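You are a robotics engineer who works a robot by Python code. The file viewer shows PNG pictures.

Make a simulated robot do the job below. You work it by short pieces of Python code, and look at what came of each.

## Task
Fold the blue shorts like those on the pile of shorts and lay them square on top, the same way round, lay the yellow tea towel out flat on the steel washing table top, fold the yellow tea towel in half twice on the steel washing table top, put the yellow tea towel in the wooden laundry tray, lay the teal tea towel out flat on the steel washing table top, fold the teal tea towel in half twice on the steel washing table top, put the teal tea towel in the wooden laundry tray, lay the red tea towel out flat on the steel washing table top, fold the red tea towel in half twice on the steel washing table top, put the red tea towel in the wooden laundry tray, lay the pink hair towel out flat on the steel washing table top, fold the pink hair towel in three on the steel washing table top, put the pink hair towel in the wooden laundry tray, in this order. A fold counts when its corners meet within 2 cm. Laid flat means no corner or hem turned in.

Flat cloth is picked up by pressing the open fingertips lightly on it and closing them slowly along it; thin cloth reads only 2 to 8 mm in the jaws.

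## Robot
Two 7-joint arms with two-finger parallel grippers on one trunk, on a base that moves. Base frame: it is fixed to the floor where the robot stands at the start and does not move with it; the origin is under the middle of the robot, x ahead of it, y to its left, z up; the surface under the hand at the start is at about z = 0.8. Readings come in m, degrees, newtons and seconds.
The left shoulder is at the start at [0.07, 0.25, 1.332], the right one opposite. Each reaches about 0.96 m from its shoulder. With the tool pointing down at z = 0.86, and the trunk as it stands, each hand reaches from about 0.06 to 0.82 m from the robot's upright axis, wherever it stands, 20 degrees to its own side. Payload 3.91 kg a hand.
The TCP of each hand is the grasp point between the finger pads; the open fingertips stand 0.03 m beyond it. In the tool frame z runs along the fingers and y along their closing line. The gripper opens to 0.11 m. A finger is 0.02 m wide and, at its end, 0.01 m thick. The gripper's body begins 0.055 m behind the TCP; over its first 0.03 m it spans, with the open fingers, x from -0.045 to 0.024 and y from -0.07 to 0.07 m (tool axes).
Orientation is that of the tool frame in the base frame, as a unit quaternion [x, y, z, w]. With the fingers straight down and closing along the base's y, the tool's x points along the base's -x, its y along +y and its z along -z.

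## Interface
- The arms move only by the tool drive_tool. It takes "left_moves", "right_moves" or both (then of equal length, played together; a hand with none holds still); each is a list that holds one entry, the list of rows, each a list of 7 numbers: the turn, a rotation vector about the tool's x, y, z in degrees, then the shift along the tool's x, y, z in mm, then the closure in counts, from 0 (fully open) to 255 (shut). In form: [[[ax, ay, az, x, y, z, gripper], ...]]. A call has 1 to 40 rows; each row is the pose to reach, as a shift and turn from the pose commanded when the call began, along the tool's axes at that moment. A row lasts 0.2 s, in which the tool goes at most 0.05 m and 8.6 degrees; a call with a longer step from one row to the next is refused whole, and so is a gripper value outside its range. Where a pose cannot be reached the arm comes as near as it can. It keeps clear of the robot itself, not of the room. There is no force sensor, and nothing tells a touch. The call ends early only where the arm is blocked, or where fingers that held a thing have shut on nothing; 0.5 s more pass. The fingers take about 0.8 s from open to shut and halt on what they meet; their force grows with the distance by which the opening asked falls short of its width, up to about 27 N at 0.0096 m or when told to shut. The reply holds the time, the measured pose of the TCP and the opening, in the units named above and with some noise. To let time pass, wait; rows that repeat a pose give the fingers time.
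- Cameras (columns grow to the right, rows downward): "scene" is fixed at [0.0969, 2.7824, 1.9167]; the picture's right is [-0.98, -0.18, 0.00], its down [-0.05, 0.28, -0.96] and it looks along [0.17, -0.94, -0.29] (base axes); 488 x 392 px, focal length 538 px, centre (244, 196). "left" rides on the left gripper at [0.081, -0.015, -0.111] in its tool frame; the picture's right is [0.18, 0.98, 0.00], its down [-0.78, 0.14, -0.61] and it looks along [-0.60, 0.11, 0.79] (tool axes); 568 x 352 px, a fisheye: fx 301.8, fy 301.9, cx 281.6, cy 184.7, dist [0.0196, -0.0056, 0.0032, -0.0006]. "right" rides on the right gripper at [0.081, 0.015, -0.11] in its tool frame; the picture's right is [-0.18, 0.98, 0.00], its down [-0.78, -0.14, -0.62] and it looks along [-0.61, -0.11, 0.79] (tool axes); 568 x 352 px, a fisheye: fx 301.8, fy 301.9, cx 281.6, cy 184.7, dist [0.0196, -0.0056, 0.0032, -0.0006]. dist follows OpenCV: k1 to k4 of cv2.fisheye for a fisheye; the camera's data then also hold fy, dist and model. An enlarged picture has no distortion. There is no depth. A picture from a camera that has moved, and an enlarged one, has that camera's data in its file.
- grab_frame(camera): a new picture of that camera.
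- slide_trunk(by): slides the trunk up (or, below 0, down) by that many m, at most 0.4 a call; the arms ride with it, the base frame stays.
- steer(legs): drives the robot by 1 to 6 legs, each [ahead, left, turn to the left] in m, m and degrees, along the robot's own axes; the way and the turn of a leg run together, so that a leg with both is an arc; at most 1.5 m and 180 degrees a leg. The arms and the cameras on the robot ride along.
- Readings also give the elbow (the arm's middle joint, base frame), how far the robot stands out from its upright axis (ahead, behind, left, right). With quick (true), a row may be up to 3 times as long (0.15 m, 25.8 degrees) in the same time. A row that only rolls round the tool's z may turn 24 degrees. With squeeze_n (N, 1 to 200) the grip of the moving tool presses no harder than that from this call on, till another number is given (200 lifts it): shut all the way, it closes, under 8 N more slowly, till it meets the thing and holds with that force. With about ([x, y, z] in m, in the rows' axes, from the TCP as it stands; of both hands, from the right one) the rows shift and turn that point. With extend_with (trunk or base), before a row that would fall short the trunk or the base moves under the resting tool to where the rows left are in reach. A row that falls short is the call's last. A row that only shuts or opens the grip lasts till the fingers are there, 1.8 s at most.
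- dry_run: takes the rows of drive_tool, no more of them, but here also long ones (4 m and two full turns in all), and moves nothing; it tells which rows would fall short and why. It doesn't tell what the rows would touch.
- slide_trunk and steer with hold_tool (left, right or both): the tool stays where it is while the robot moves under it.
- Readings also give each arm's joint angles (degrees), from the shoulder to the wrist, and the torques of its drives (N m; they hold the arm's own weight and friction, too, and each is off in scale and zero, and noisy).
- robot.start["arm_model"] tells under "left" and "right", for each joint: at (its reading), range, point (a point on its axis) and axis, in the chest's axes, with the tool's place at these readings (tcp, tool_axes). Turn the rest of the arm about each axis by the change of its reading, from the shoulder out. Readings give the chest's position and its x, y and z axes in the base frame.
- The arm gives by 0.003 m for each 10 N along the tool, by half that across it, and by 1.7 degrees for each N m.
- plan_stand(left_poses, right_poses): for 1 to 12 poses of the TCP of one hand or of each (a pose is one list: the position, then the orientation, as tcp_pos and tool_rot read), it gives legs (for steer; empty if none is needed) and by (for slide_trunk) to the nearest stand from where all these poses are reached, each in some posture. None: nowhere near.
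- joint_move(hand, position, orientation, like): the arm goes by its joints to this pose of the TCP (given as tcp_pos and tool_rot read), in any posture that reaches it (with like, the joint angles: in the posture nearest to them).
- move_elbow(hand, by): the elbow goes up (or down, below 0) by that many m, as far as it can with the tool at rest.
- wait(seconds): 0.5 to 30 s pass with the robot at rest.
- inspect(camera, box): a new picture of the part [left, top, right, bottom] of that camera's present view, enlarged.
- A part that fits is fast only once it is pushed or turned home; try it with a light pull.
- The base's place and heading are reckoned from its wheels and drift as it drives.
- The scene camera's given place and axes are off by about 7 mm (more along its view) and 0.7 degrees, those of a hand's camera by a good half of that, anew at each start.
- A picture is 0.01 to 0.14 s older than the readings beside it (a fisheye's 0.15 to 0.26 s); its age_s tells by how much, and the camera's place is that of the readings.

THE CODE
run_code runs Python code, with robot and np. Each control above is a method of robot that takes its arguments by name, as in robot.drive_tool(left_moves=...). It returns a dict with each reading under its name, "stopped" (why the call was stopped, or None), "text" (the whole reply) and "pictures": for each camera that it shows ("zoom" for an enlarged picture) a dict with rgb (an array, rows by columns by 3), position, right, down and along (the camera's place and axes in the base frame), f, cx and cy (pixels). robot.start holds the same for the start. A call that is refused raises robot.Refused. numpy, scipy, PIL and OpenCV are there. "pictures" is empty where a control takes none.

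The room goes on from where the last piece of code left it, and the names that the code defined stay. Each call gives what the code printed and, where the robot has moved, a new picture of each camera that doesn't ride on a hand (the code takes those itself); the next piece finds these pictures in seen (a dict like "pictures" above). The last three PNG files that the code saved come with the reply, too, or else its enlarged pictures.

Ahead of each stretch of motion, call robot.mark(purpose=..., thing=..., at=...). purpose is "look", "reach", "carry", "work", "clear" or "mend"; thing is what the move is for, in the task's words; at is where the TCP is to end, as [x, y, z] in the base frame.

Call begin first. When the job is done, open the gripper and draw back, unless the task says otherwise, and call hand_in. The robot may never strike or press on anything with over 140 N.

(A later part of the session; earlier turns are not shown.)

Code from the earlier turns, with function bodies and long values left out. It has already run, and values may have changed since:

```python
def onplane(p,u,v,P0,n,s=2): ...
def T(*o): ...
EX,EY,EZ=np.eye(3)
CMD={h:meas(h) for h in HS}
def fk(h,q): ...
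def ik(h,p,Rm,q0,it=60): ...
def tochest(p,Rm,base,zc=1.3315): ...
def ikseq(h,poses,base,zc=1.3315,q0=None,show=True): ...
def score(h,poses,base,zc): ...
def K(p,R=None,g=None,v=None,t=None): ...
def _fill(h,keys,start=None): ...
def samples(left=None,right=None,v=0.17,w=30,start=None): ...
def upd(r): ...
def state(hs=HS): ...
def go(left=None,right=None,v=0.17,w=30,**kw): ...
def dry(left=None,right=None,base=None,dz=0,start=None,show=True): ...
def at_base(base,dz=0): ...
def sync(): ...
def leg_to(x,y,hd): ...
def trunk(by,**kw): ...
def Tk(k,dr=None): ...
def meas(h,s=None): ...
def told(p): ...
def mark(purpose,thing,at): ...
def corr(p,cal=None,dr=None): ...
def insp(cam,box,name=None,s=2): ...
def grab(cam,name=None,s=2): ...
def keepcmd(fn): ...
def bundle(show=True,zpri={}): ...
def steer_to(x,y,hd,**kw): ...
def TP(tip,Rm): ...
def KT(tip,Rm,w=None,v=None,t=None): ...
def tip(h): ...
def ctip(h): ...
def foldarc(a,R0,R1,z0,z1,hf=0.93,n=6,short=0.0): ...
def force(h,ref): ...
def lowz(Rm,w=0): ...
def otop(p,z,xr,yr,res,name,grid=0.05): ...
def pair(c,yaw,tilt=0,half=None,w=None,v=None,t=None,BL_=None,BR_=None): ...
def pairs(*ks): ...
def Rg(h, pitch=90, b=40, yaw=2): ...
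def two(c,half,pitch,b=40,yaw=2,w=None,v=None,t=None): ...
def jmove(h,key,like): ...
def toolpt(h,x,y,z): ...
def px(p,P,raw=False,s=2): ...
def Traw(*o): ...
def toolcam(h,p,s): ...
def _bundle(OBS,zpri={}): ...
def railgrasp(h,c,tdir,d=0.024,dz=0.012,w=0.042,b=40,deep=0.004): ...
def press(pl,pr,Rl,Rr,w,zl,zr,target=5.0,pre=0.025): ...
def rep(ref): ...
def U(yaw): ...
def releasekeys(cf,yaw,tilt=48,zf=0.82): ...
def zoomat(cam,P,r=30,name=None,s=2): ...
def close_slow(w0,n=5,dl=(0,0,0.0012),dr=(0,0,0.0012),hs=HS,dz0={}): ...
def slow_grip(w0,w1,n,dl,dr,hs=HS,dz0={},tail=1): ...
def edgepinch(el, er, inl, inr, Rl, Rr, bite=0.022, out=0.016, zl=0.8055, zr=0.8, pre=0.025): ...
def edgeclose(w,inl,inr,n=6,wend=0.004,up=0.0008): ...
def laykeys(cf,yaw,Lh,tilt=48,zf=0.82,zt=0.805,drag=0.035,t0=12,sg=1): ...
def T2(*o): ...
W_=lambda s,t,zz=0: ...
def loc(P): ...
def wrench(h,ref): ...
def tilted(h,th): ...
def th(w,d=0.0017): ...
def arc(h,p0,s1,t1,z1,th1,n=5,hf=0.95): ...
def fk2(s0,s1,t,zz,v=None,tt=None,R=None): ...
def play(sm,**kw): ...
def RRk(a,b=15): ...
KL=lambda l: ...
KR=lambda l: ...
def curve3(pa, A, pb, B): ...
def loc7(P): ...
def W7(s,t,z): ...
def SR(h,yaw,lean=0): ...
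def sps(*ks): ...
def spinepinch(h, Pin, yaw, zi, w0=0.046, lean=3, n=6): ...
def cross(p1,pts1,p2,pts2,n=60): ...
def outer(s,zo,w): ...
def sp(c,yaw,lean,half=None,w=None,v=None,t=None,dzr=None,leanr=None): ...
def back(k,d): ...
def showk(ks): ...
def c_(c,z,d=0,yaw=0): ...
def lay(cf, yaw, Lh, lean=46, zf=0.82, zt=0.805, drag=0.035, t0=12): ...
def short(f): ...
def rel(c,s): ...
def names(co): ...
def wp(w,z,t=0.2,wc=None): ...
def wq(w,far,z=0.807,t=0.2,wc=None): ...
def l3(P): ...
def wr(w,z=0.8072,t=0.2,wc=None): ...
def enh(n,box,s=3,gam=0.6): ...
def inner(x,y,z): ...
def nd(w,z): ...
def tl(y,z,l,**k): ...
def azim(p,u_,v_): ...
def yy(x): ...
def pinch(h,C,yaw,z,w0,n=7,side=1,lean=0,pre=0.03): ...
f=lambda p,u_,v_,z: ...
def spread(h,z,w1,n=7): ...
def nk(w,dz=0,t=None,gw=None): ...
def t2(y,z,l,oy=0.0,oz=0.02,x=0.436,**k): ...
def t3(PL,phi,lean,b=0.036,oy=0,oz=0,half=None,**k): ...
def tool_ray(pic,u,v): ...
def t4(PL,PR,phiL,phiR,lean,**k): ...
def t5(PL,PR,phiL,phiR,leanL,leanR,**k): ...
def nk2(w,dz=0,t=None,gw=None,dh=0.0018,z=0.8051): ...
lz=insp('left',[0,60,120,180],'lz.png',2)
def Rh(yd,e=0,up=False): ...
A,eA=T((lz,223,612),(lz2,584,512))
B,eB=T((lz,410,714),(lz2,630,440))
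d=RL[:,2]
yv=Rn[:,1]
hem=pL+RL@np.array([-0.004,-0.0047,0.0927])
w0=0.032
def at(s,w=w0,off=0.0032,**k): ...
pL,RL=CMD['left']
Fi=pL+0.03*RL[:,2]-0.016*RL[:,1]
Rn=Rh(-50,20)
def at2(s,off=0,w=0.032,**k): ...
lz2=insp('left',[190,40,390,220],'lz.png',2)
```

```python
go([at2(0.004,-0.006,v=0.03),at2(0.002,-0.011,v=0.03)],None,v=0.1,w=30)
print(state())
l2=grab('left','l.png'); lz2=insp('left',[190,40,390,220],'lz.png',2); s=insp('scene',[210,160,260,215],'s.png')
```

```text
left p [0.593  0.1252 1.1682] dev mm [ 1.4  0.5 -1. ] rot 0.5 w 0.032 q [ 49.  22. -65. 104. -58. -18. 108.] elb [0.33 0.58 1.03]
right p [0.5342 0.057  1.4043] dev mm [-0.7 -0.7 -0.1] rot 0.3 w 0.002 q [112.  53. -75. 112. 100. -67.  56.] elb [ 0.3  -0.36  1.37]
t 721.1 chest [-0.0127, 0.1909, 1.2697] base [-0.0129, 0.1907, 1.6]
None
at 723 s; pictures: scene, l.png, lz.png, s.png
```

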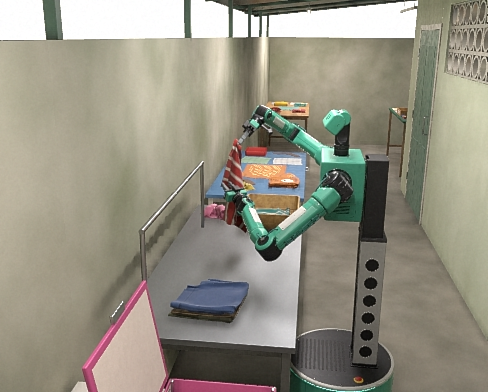

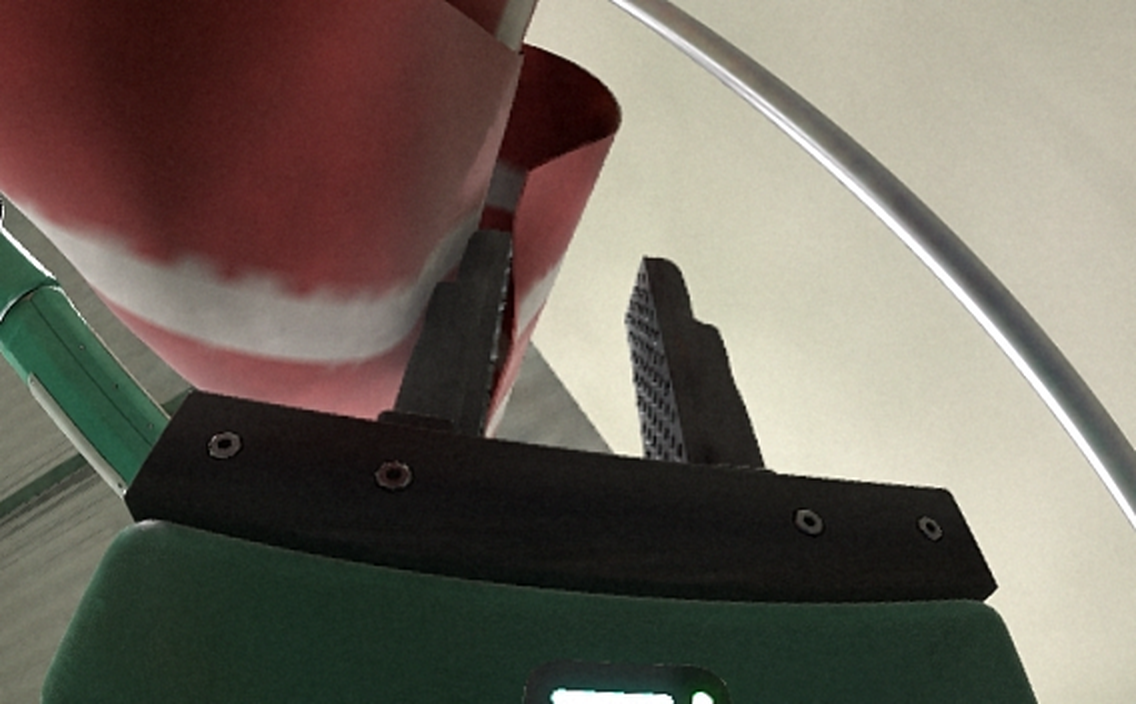

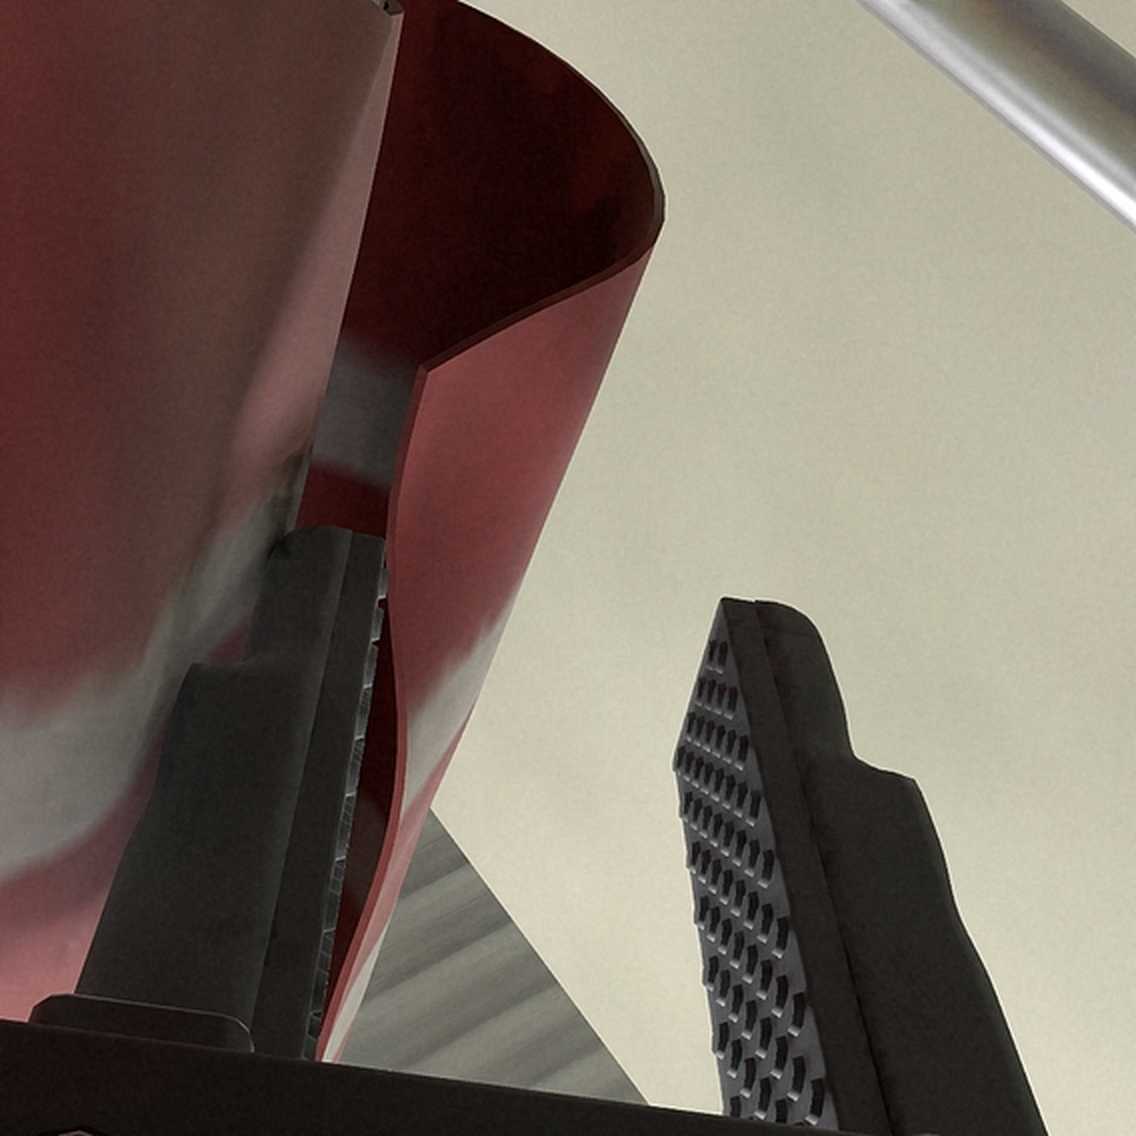

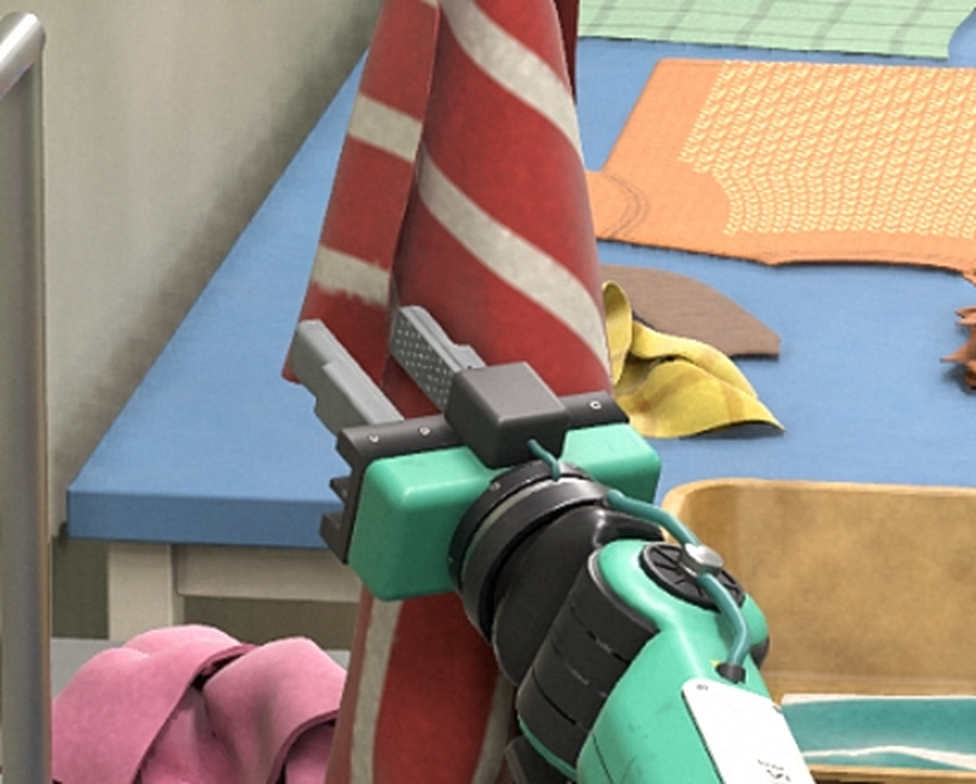

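```python
Rn=Rh(-42,20)
def at3(s,off,dz,w=0.032,**k):
    k_=at2(s,off,w,**k); k_['p']=k_['p']+EZ*dz; return k_
go([at3(0.004,-0.012,0.016,v=0.05),at3(0.010,-0.012,-0.003,v=0.05)],None,v=0.1,w=30)
print(state())
l2=grab('left','l.png'); lz2=insp('left',[190,40,390,220],'lz.png',2); s=insp('scene',[210,160,260,215],'s.png')
```

```text
left p [0.5948 0.1175 1.1688] dev mm [ 1.4  0.6 -0.1] rot 0.1 w 0.032 q [ 51.  20. -70. 105. -53. -30. 100.] elb [0.34 0.57 1.04]
right p [0.5342 0.0569 1.4043] dev mm [-0.7 -0.8 -0.1] rot 0.2 w 0.002 q [112.  53. -75. 112. 100. -67.  56.] elb [ 0.3  -0.36  1.37]
t 724.7 chest [-0.0127, 0.1908, 1.2691] base [-0.0129, 0.1908, 1.6]
None
at 726 s; pictures: scene, l.png, lz.png, s.png
```

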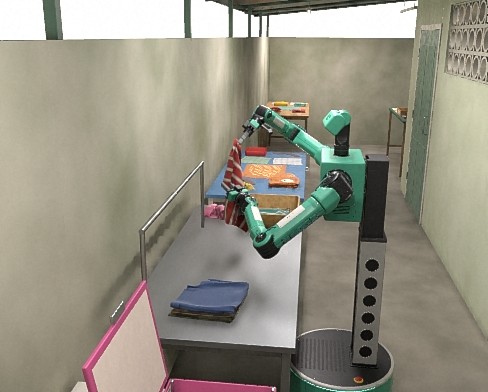

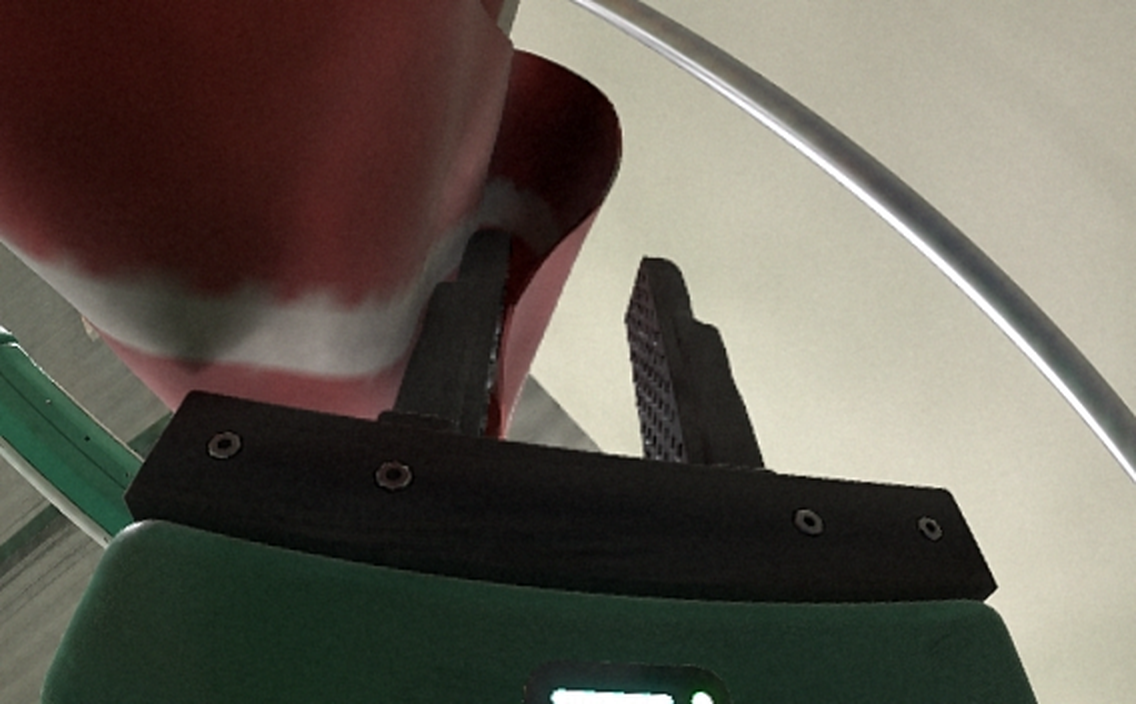

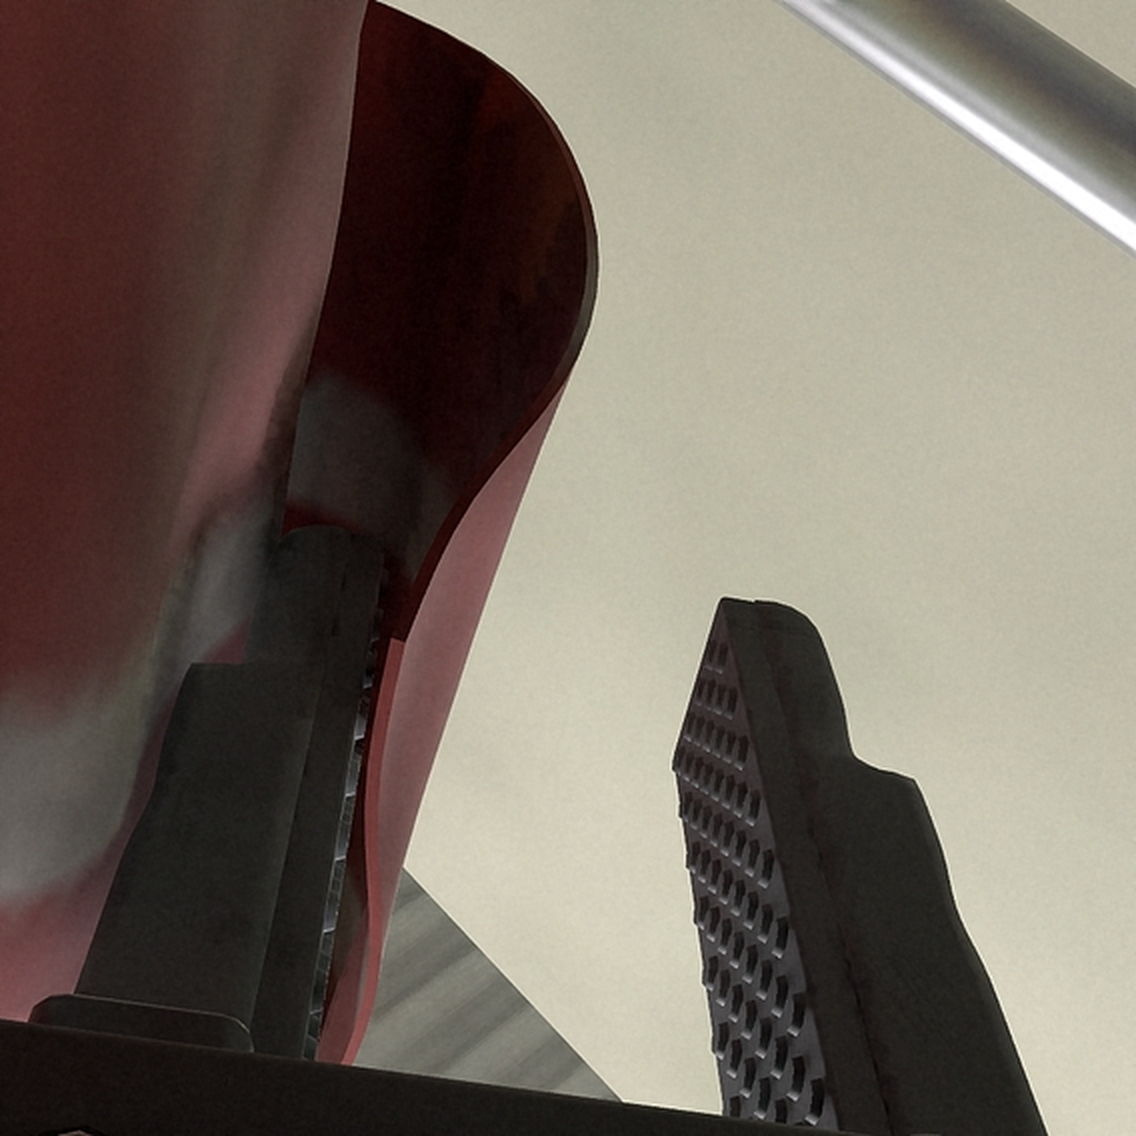

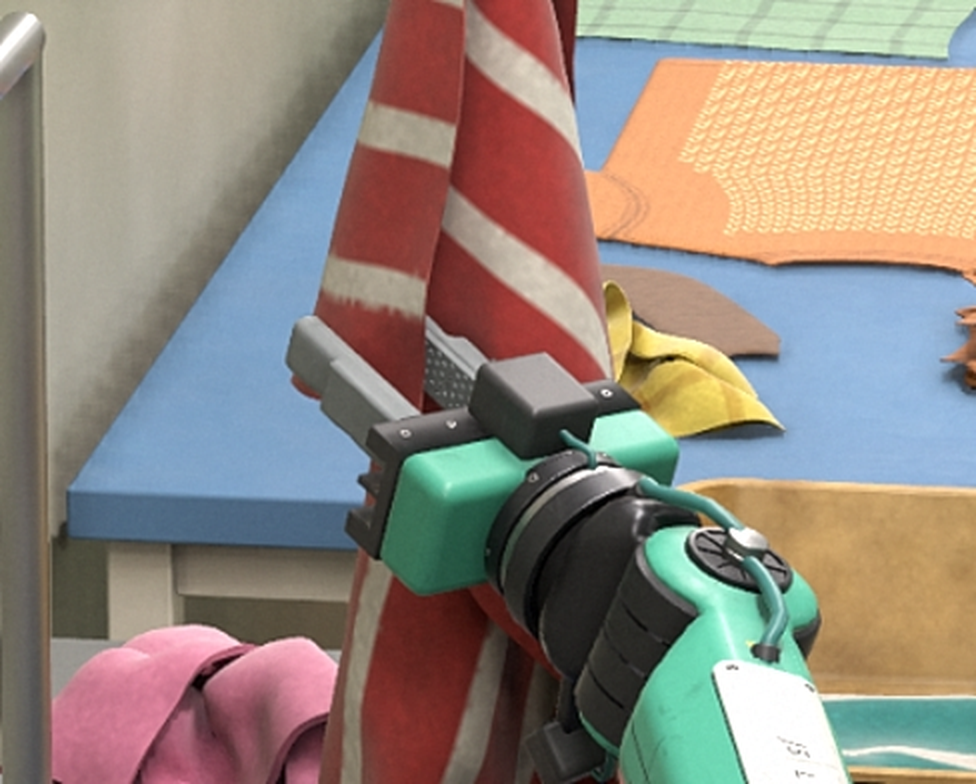

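```python
pL,RL=CMD['left']; tipL=pL+0.03*RL[:,2]
go([KT(tipL+0.004*RL[:,2]-0.009*RL[:,1],RL,w=0.0,t=0.8),KT(tipL+0.004*RL[:,2]-0.009*RL[:,1],RL,w=0.0,t=0.2)],None)
print(state())
def two2(c,half,pitch,bL=25,bR=40,yaw=2,dz=-0.012,**k):
    a=two(c,half,pitch,bL,yaw,**k)[0]; b=two(c,half,pitch,bR,yaw,**k)[1]; b['p']=b['p']+EZ*dz; return a,b
Y2=0.19
ks=[(KT([0.615,0.17,1.195],Rh(-62,8)),KT([0.56,0.073,1.383],Rg('right',36,36,0))),
    (KT([0.61,0.255,1.255],Rg('left',25,66)),KT([0.585,0.07,1.365],Rg('right',32,38,1))),
    two2([0.60,Y2,1.345],0.121,28)]
for a,b in ks: print(np.linalg.norm((a['p']+0.03*a['R'][:,2])-(b['p']+0.03*b['R'][:,2])))
r_=dry(*sps(*ks))
```

```text
left p [0.5913 0.1088 1.1709] dev mm [1.1 1.1 0.6] rot 0.2 w 0.002 q [ 52.  19. -70. 105. -52. -31.  99.] elb [0.35 0.57 1.04]
right p [0.5342 0.0569 1.4043] dev mm [-0.7 -0.8 -0.1] rot 0.2 w 0.002 q [112.  53. -75. 112. 100. -67.  56.] elb [ 0.3  -0.36  1.37]
t 727.0 chest [-0.0127, 0.1908, 1.2691] base [-0.0129, 0.1908, 1.6]
None
0.21858179247137666
0.21667948680020455
0.2422973379961076
23 rows: every row is in reach
at 728 s; pictures: scene
```

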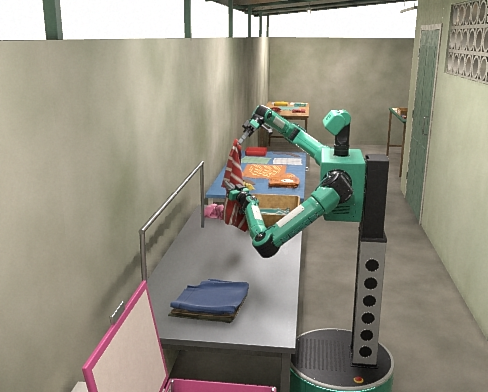

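```python
mark('carry','red tea towel',[0.60,Y2+0.12,1.37])
go(*sps(*ks),v=0.2,w=36)
print(state())
l=grab('left','l.png'); r=grab('right','r.png'); s=insp('scene',[175,115,325,275],'s.png')
```

```text
left p [0.5826 0.3209 1.3691] dev mm [ 0.  -2.2  0.1] rot 0.3 w 0.002 q [ 92.  33. -52.  99.  84. -94.  58.] elb [0.38 0.66 1.29]
right p [0.5926 0.0519 1.3533] dev mm [-1.5  2.5  0. ] rot 0.9 w 0.0023 q [102.  51. -74. 101. 109. -66.  43.] elb [ 0.33 -0.35  1.33]
t 734.1 chest [-0.0119, 0.1904, 1.2698] base [-0.0129, 0.1908, 1.6]
None
at 737 s; pictures: scene, l.png, r.png, s.png
```

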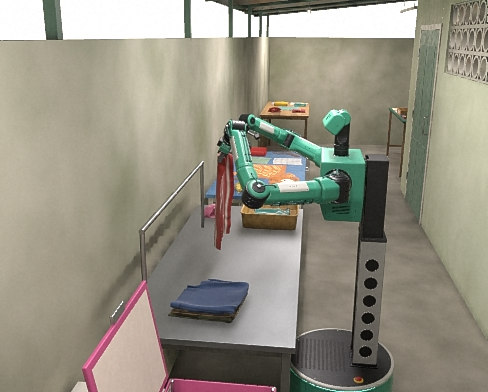

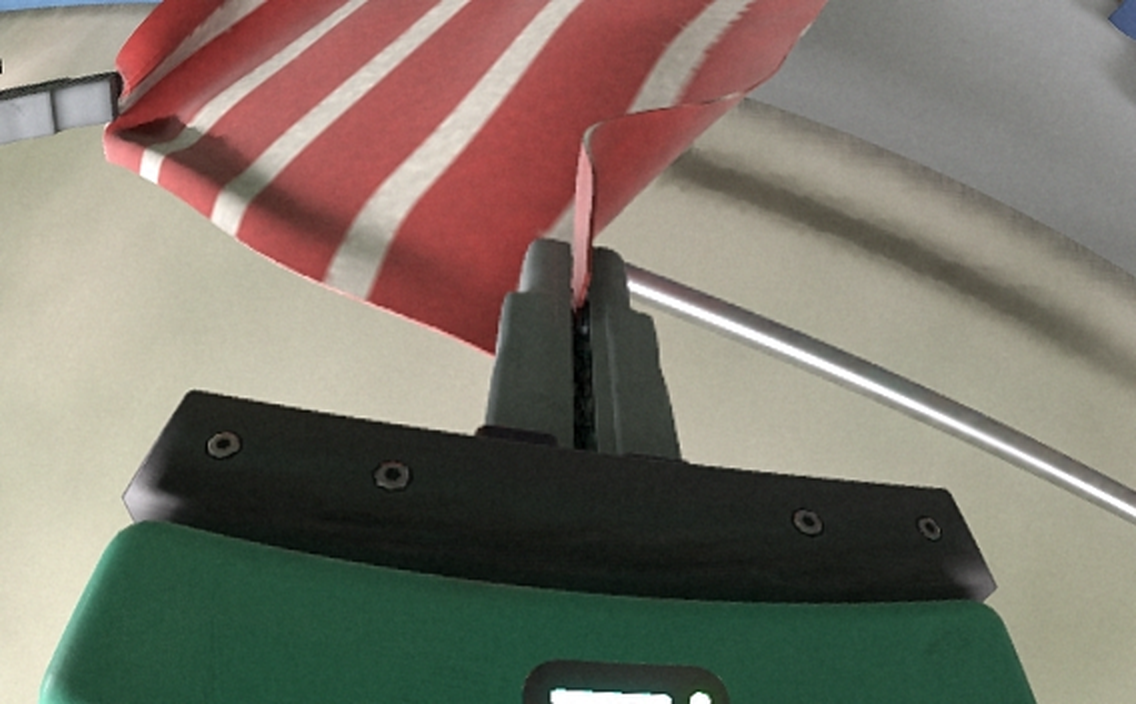

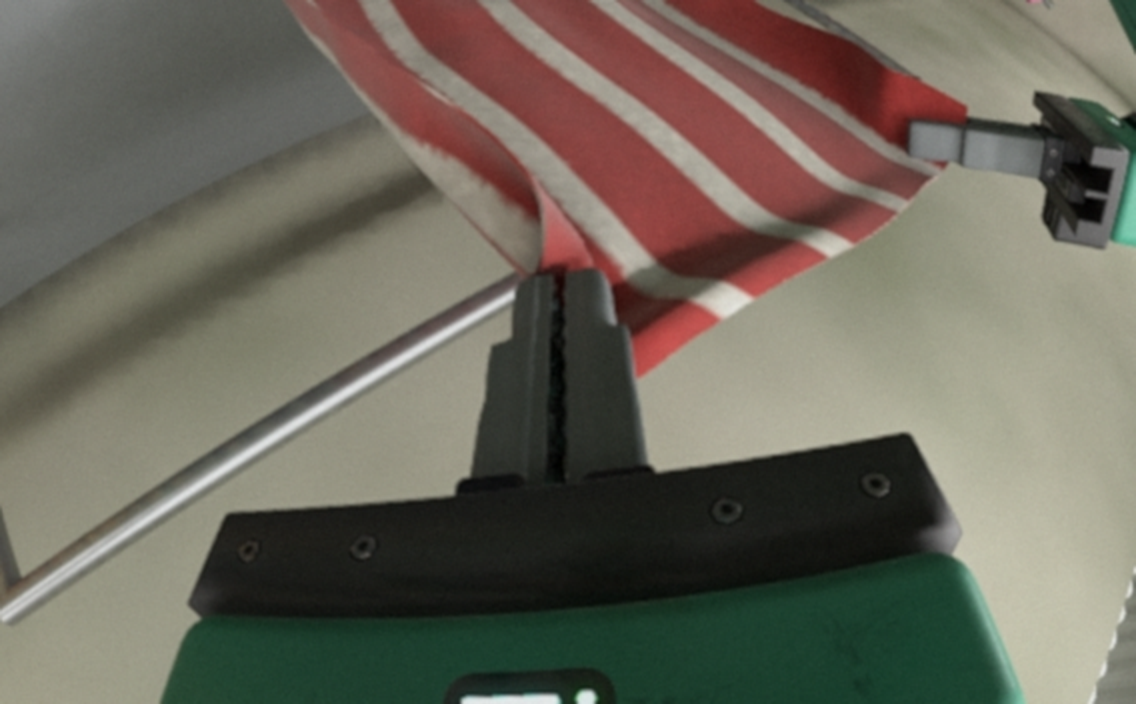

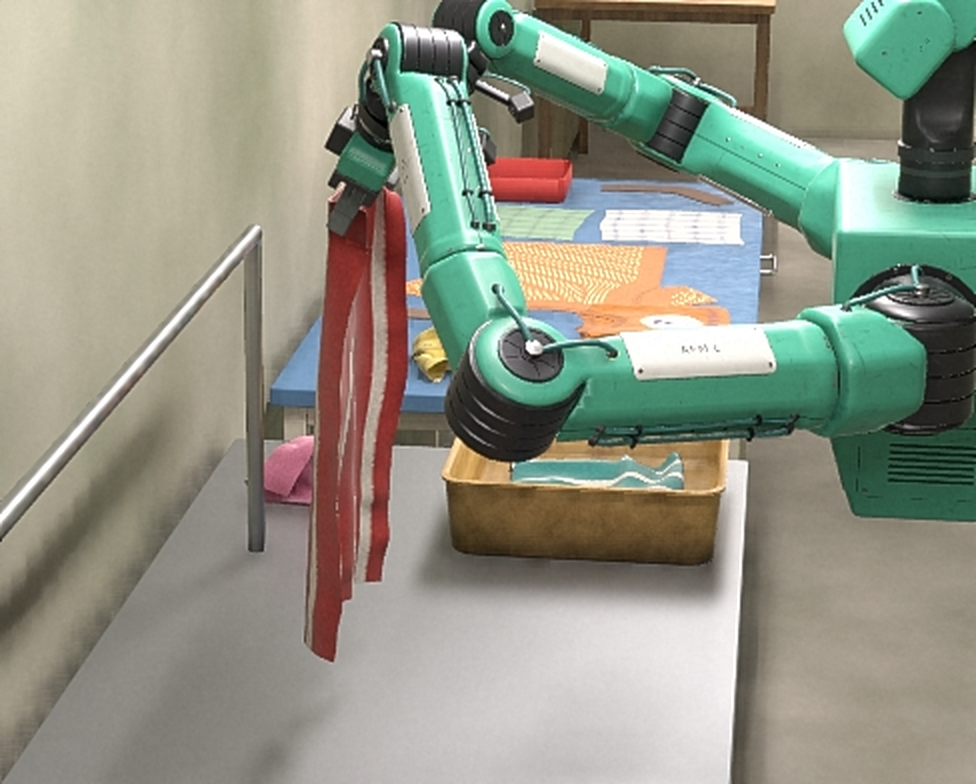

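```python
sz=insp('scene',[205,185,255,260],'sz.png',2)
lz=insp('left',[20,0,140,120],'lz.png',2)
print(ctip('left'),ctip('right'))
```

```text
[0.5958 0.3109 1.345 ] [0.6042 0.0691 1.333 ]
at 738 s; pictures: sz.png, lz.png
```

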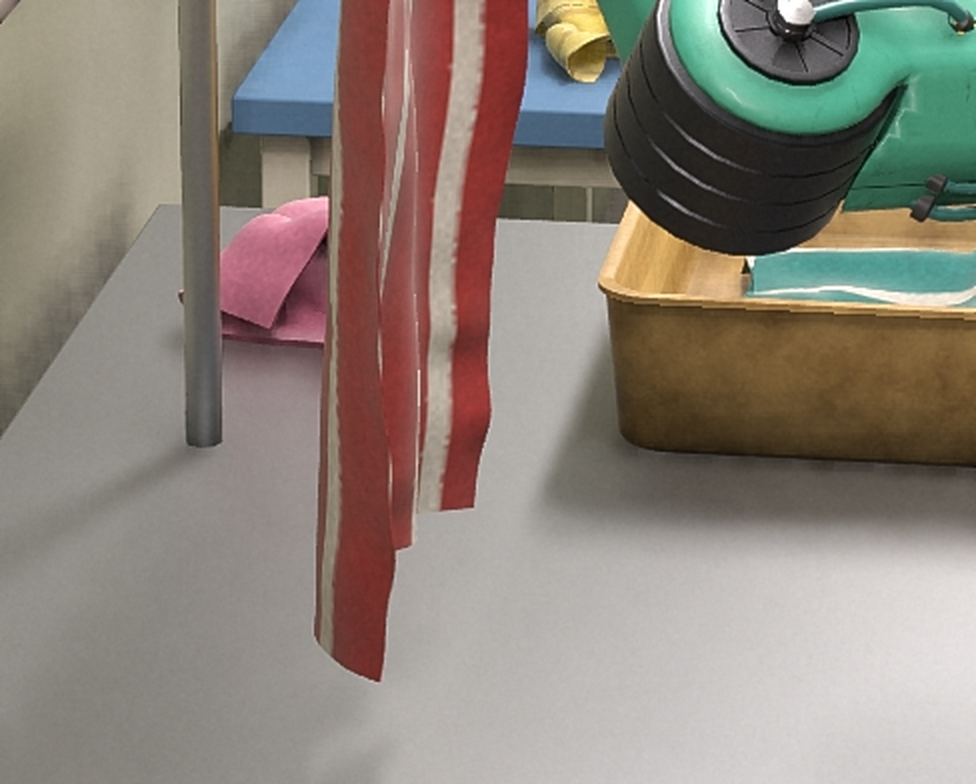

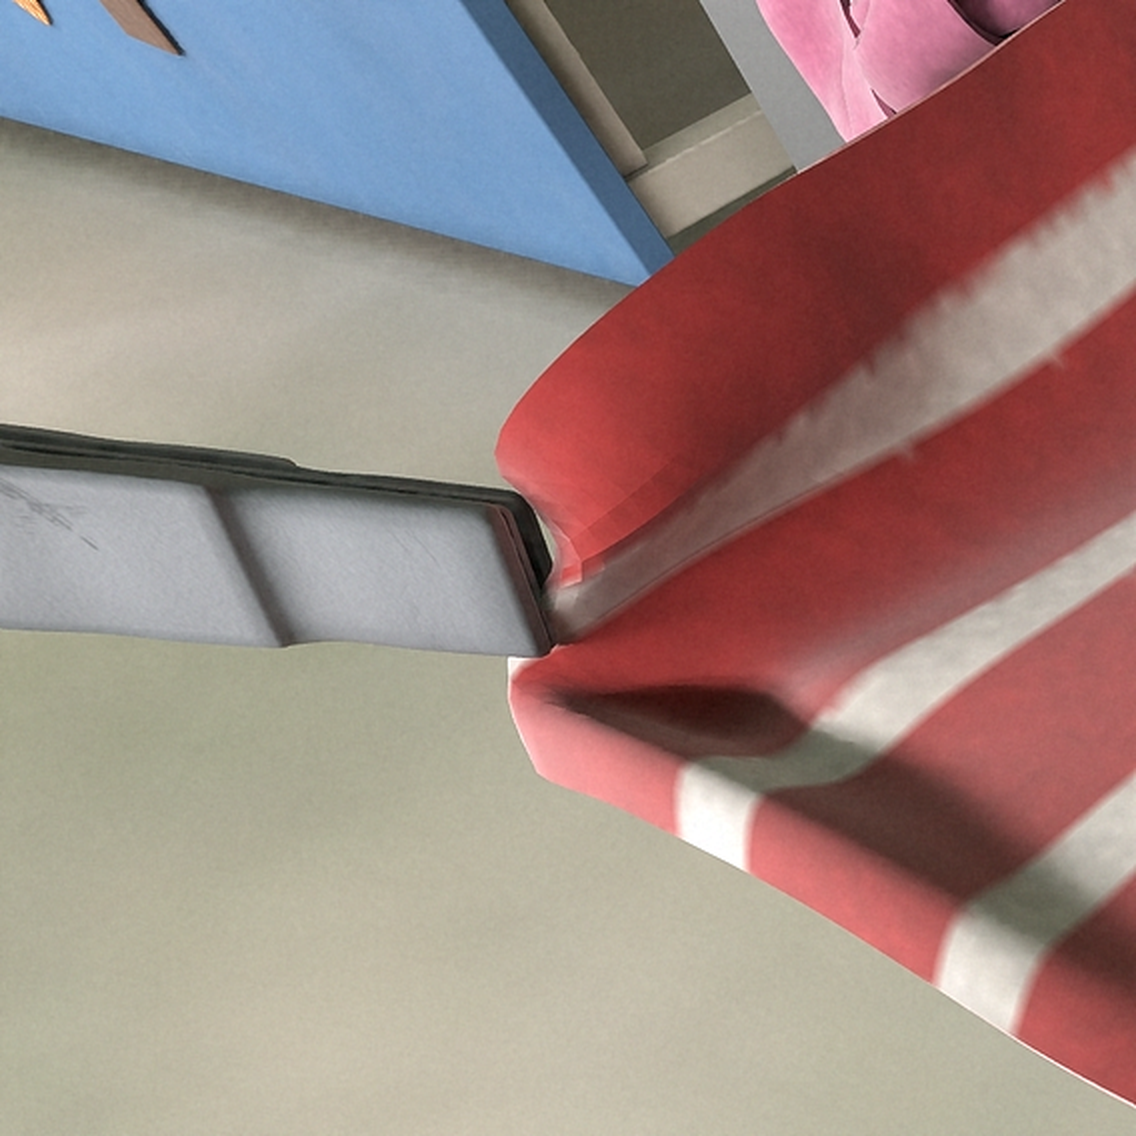

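```python
kw=dict(bL=28,bR=48,dz=-0.014)
ks=[two2([0.712,Y2,1.262],0.116,30,**kw),two2([0.69,Y2,1.22],0.116,30,**kw),two2([0.615,Y2,1.16],0.116,27,**kw)]
ks2=[two2([0.48,Y2,1.02],0.116,15,**kw),two2([0.33,Y2,0.87],0.116,4,bL=30,bR=46,dz=-0.01),two2([0.28,Y2,0.822],0.116,0,bL=32,bR=45,dz=-0.006)]
r_=dry(*sps(*(ks+ks2)))
mark('work','red tea towel',[0.615,Y2+0.116,1.19])
if 'every row' in r_['text']: go(*sps(*ks),v=0.17,w=30)
print(state())
l=grab('left','l.png'); s=insp('scene',[185,160,295,280],'s.png')
```

```text
23 rows: every row is in reach
left p [0.5993 0.3203 1.1836] dev mm [ 0.9  0.7 -0. ] rot 0.2 w 0.002 q [ 72.  38. -56. 107.  74. -78.  55.] elb [0.35 0.69 1.18]
right p [0.6105 0.0529 1.1647] dev mm [-0.2  1.5  0.8] rot 0.4 w 0.002 q [ 82.  55. -78. 104. 108. -46.  28.] elb [ 0.31 -0.37  1.24]
t 740.2 chest [-0.0124, 0.1913, 1.2702] base [-0.0129, 0.1908, 1.6]
None
at 741 s; pictures: scene, l.png, s.png
```

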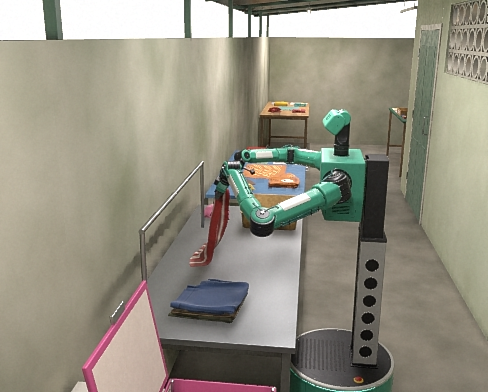

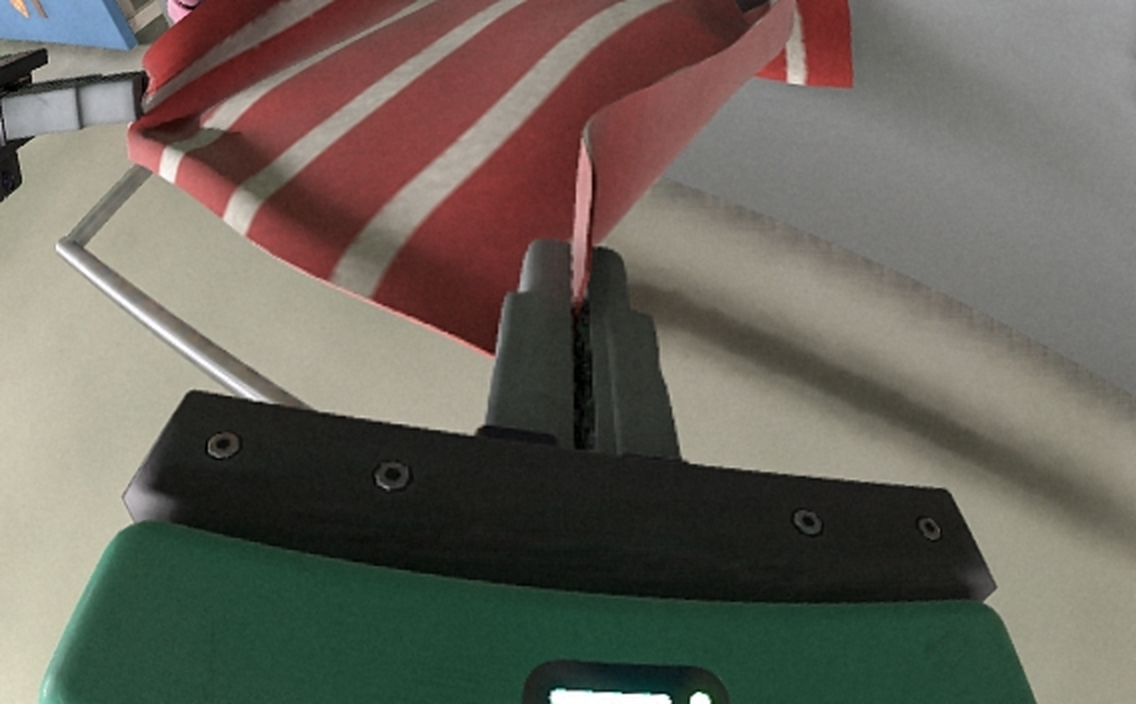

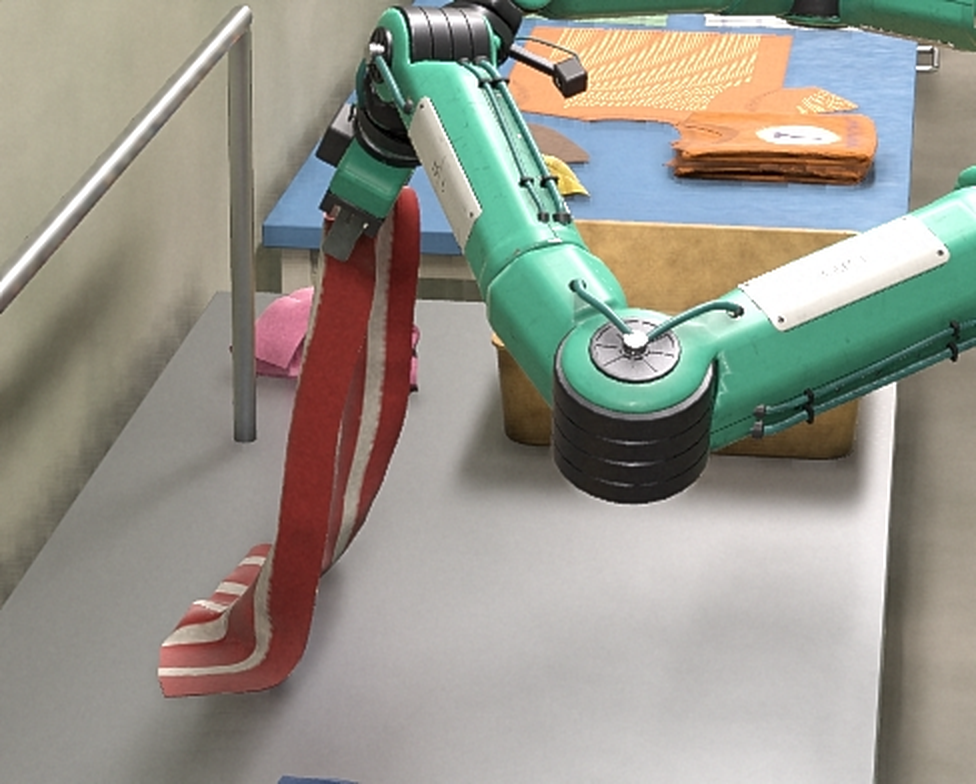

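```python
mark('work','red tea towel',[0.28,Y2+0.116,0.85])
go(*sps(*ks2),v=0.17,w=30)
print(state())
l=grab('left','l.png'); r=grab('right','r.png'); s=insp('scene',[185,215,295,290],'s.png')
```

```text
left p [0.2761 0.3223 0.8476] dev mm [0.7 0.5 0.2] rot 0.1 w 0.002 q [ 29.  55. -75. 132.  52. -54.  70.] elb [0.16 0.76 1.06]
right p [0.2843 0.0543 0.8382] dev mm [-0.5  1.4  1. ] rot 0.5 w 0.002 q [  48.   64. -101.  127.   69.  -23.   55.] elb [ 0.21 -0.4   1.14]
t 744.6 chest [-0.0147, 0.1915, 1.2684] base [-0.0129, 0.1907, 1.6]
None
at 745 s; pictures: scene, l.png, r.png, s.png
```

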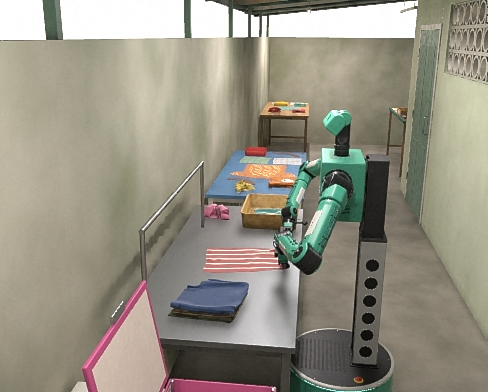

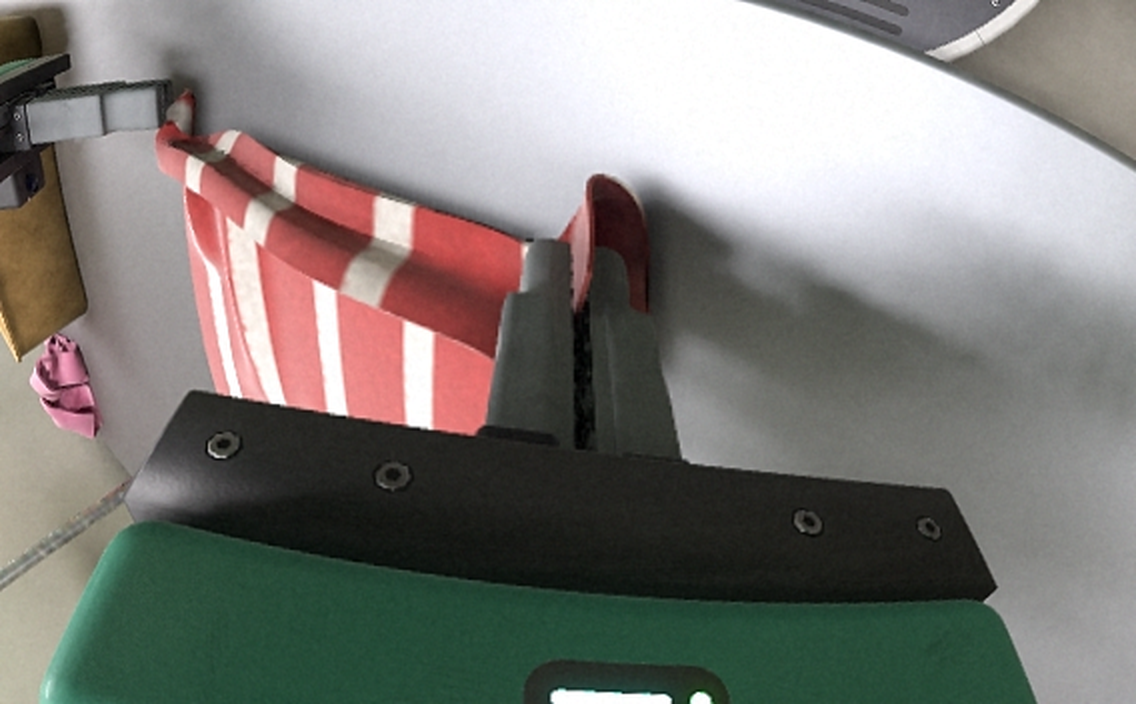

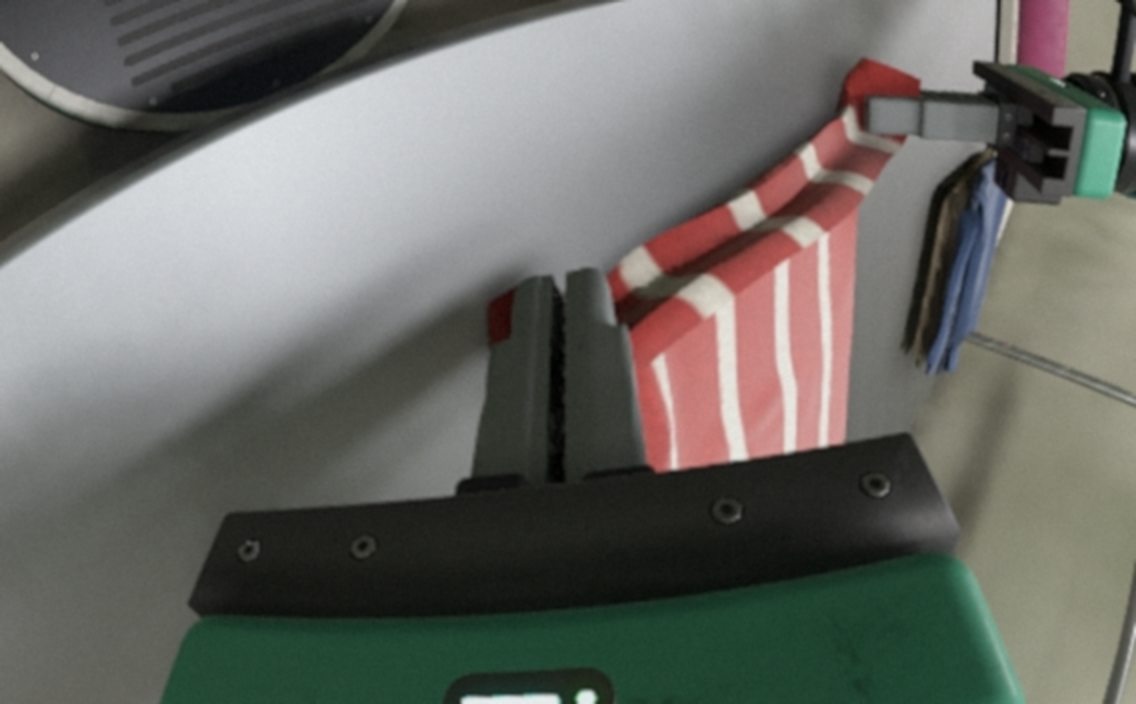

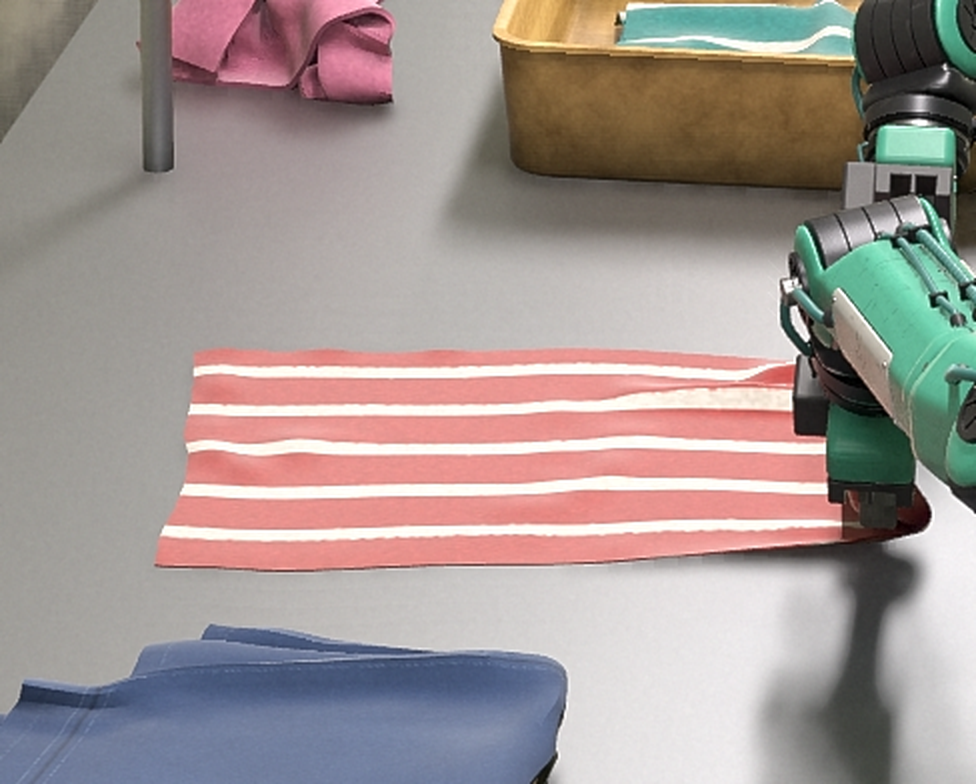

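```python
kw=dict(bL=32,bR=43,dz=-0.006)
ks=[two2([0.259,Y2,0.826],0.116,20,t=0.6,**kw),two2([0.257,Y2,0.830],0.119,20,w=0.02,t=0.6,**kw),two2([0.250,Y2,0.848],0.16,18,w=0.03,**kw),two2([0.29,Y2,0.92],0.175,8,bL=22,bR=25,dz=-0.006),sp([0.48,Y2,0.945],2,0,half=0.135,w=0.046)]
r_=dry(*sps(*ks))
if 'every row' in r_['text']:
    go(*sps(*ks[:1]),v=0.17,w=34)
    mark('clear','red tea towel',[0.48,Y2+0.135,0.975])
    go(*sps(*ks[1:]),v=0.17,w=34)
print(state())
l=grab('left','l.png'); r=grab('right','r.png'); s=insp('scene',[185,215,295,290],'s.png')
```

```text
27 rows: left hand would fall short: row 9, 10, 11, 12, 13 (row 9: joint 4 at its end (1 is at the shoulder); short by 0.014 m and 2.0 degrees; another posture of the arm reaches the last pose; with extend_with the robot looks for a place from which the rows are in reach)
right hand would fall short: row 11 (row 11: joint 4 at its end (1 is at the shoulder); short by 0.026 m and 6.0 degrees; another posture of the arm reaches the last pose; with extend_with the robot looks for a place from which the rows are in reach)
left p [0.2761 0.3223 0.8476] dev mm [0.7 0.5 0.2] rot 0.1 w 0.002 q [ 29.  55. -75. 132.  52. -54.  70.] elb [0.16 0.76 1.06]
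right p [0.2843 0.0543 0.8382] dev mm [-0.5  1.4  1. ] rot 0.5 w 0.002 q [  48.   64. -101.  127.   69.  -23.   55.] elb [ 0.21 -0.4   1.14]
t 744.6 chest [-0.0147, 0.1915, 1.2684] base [-0.0129, 0.1907, 1.6]
None
at 745 s; pictures: scene, l.png, r.png, s.png
```

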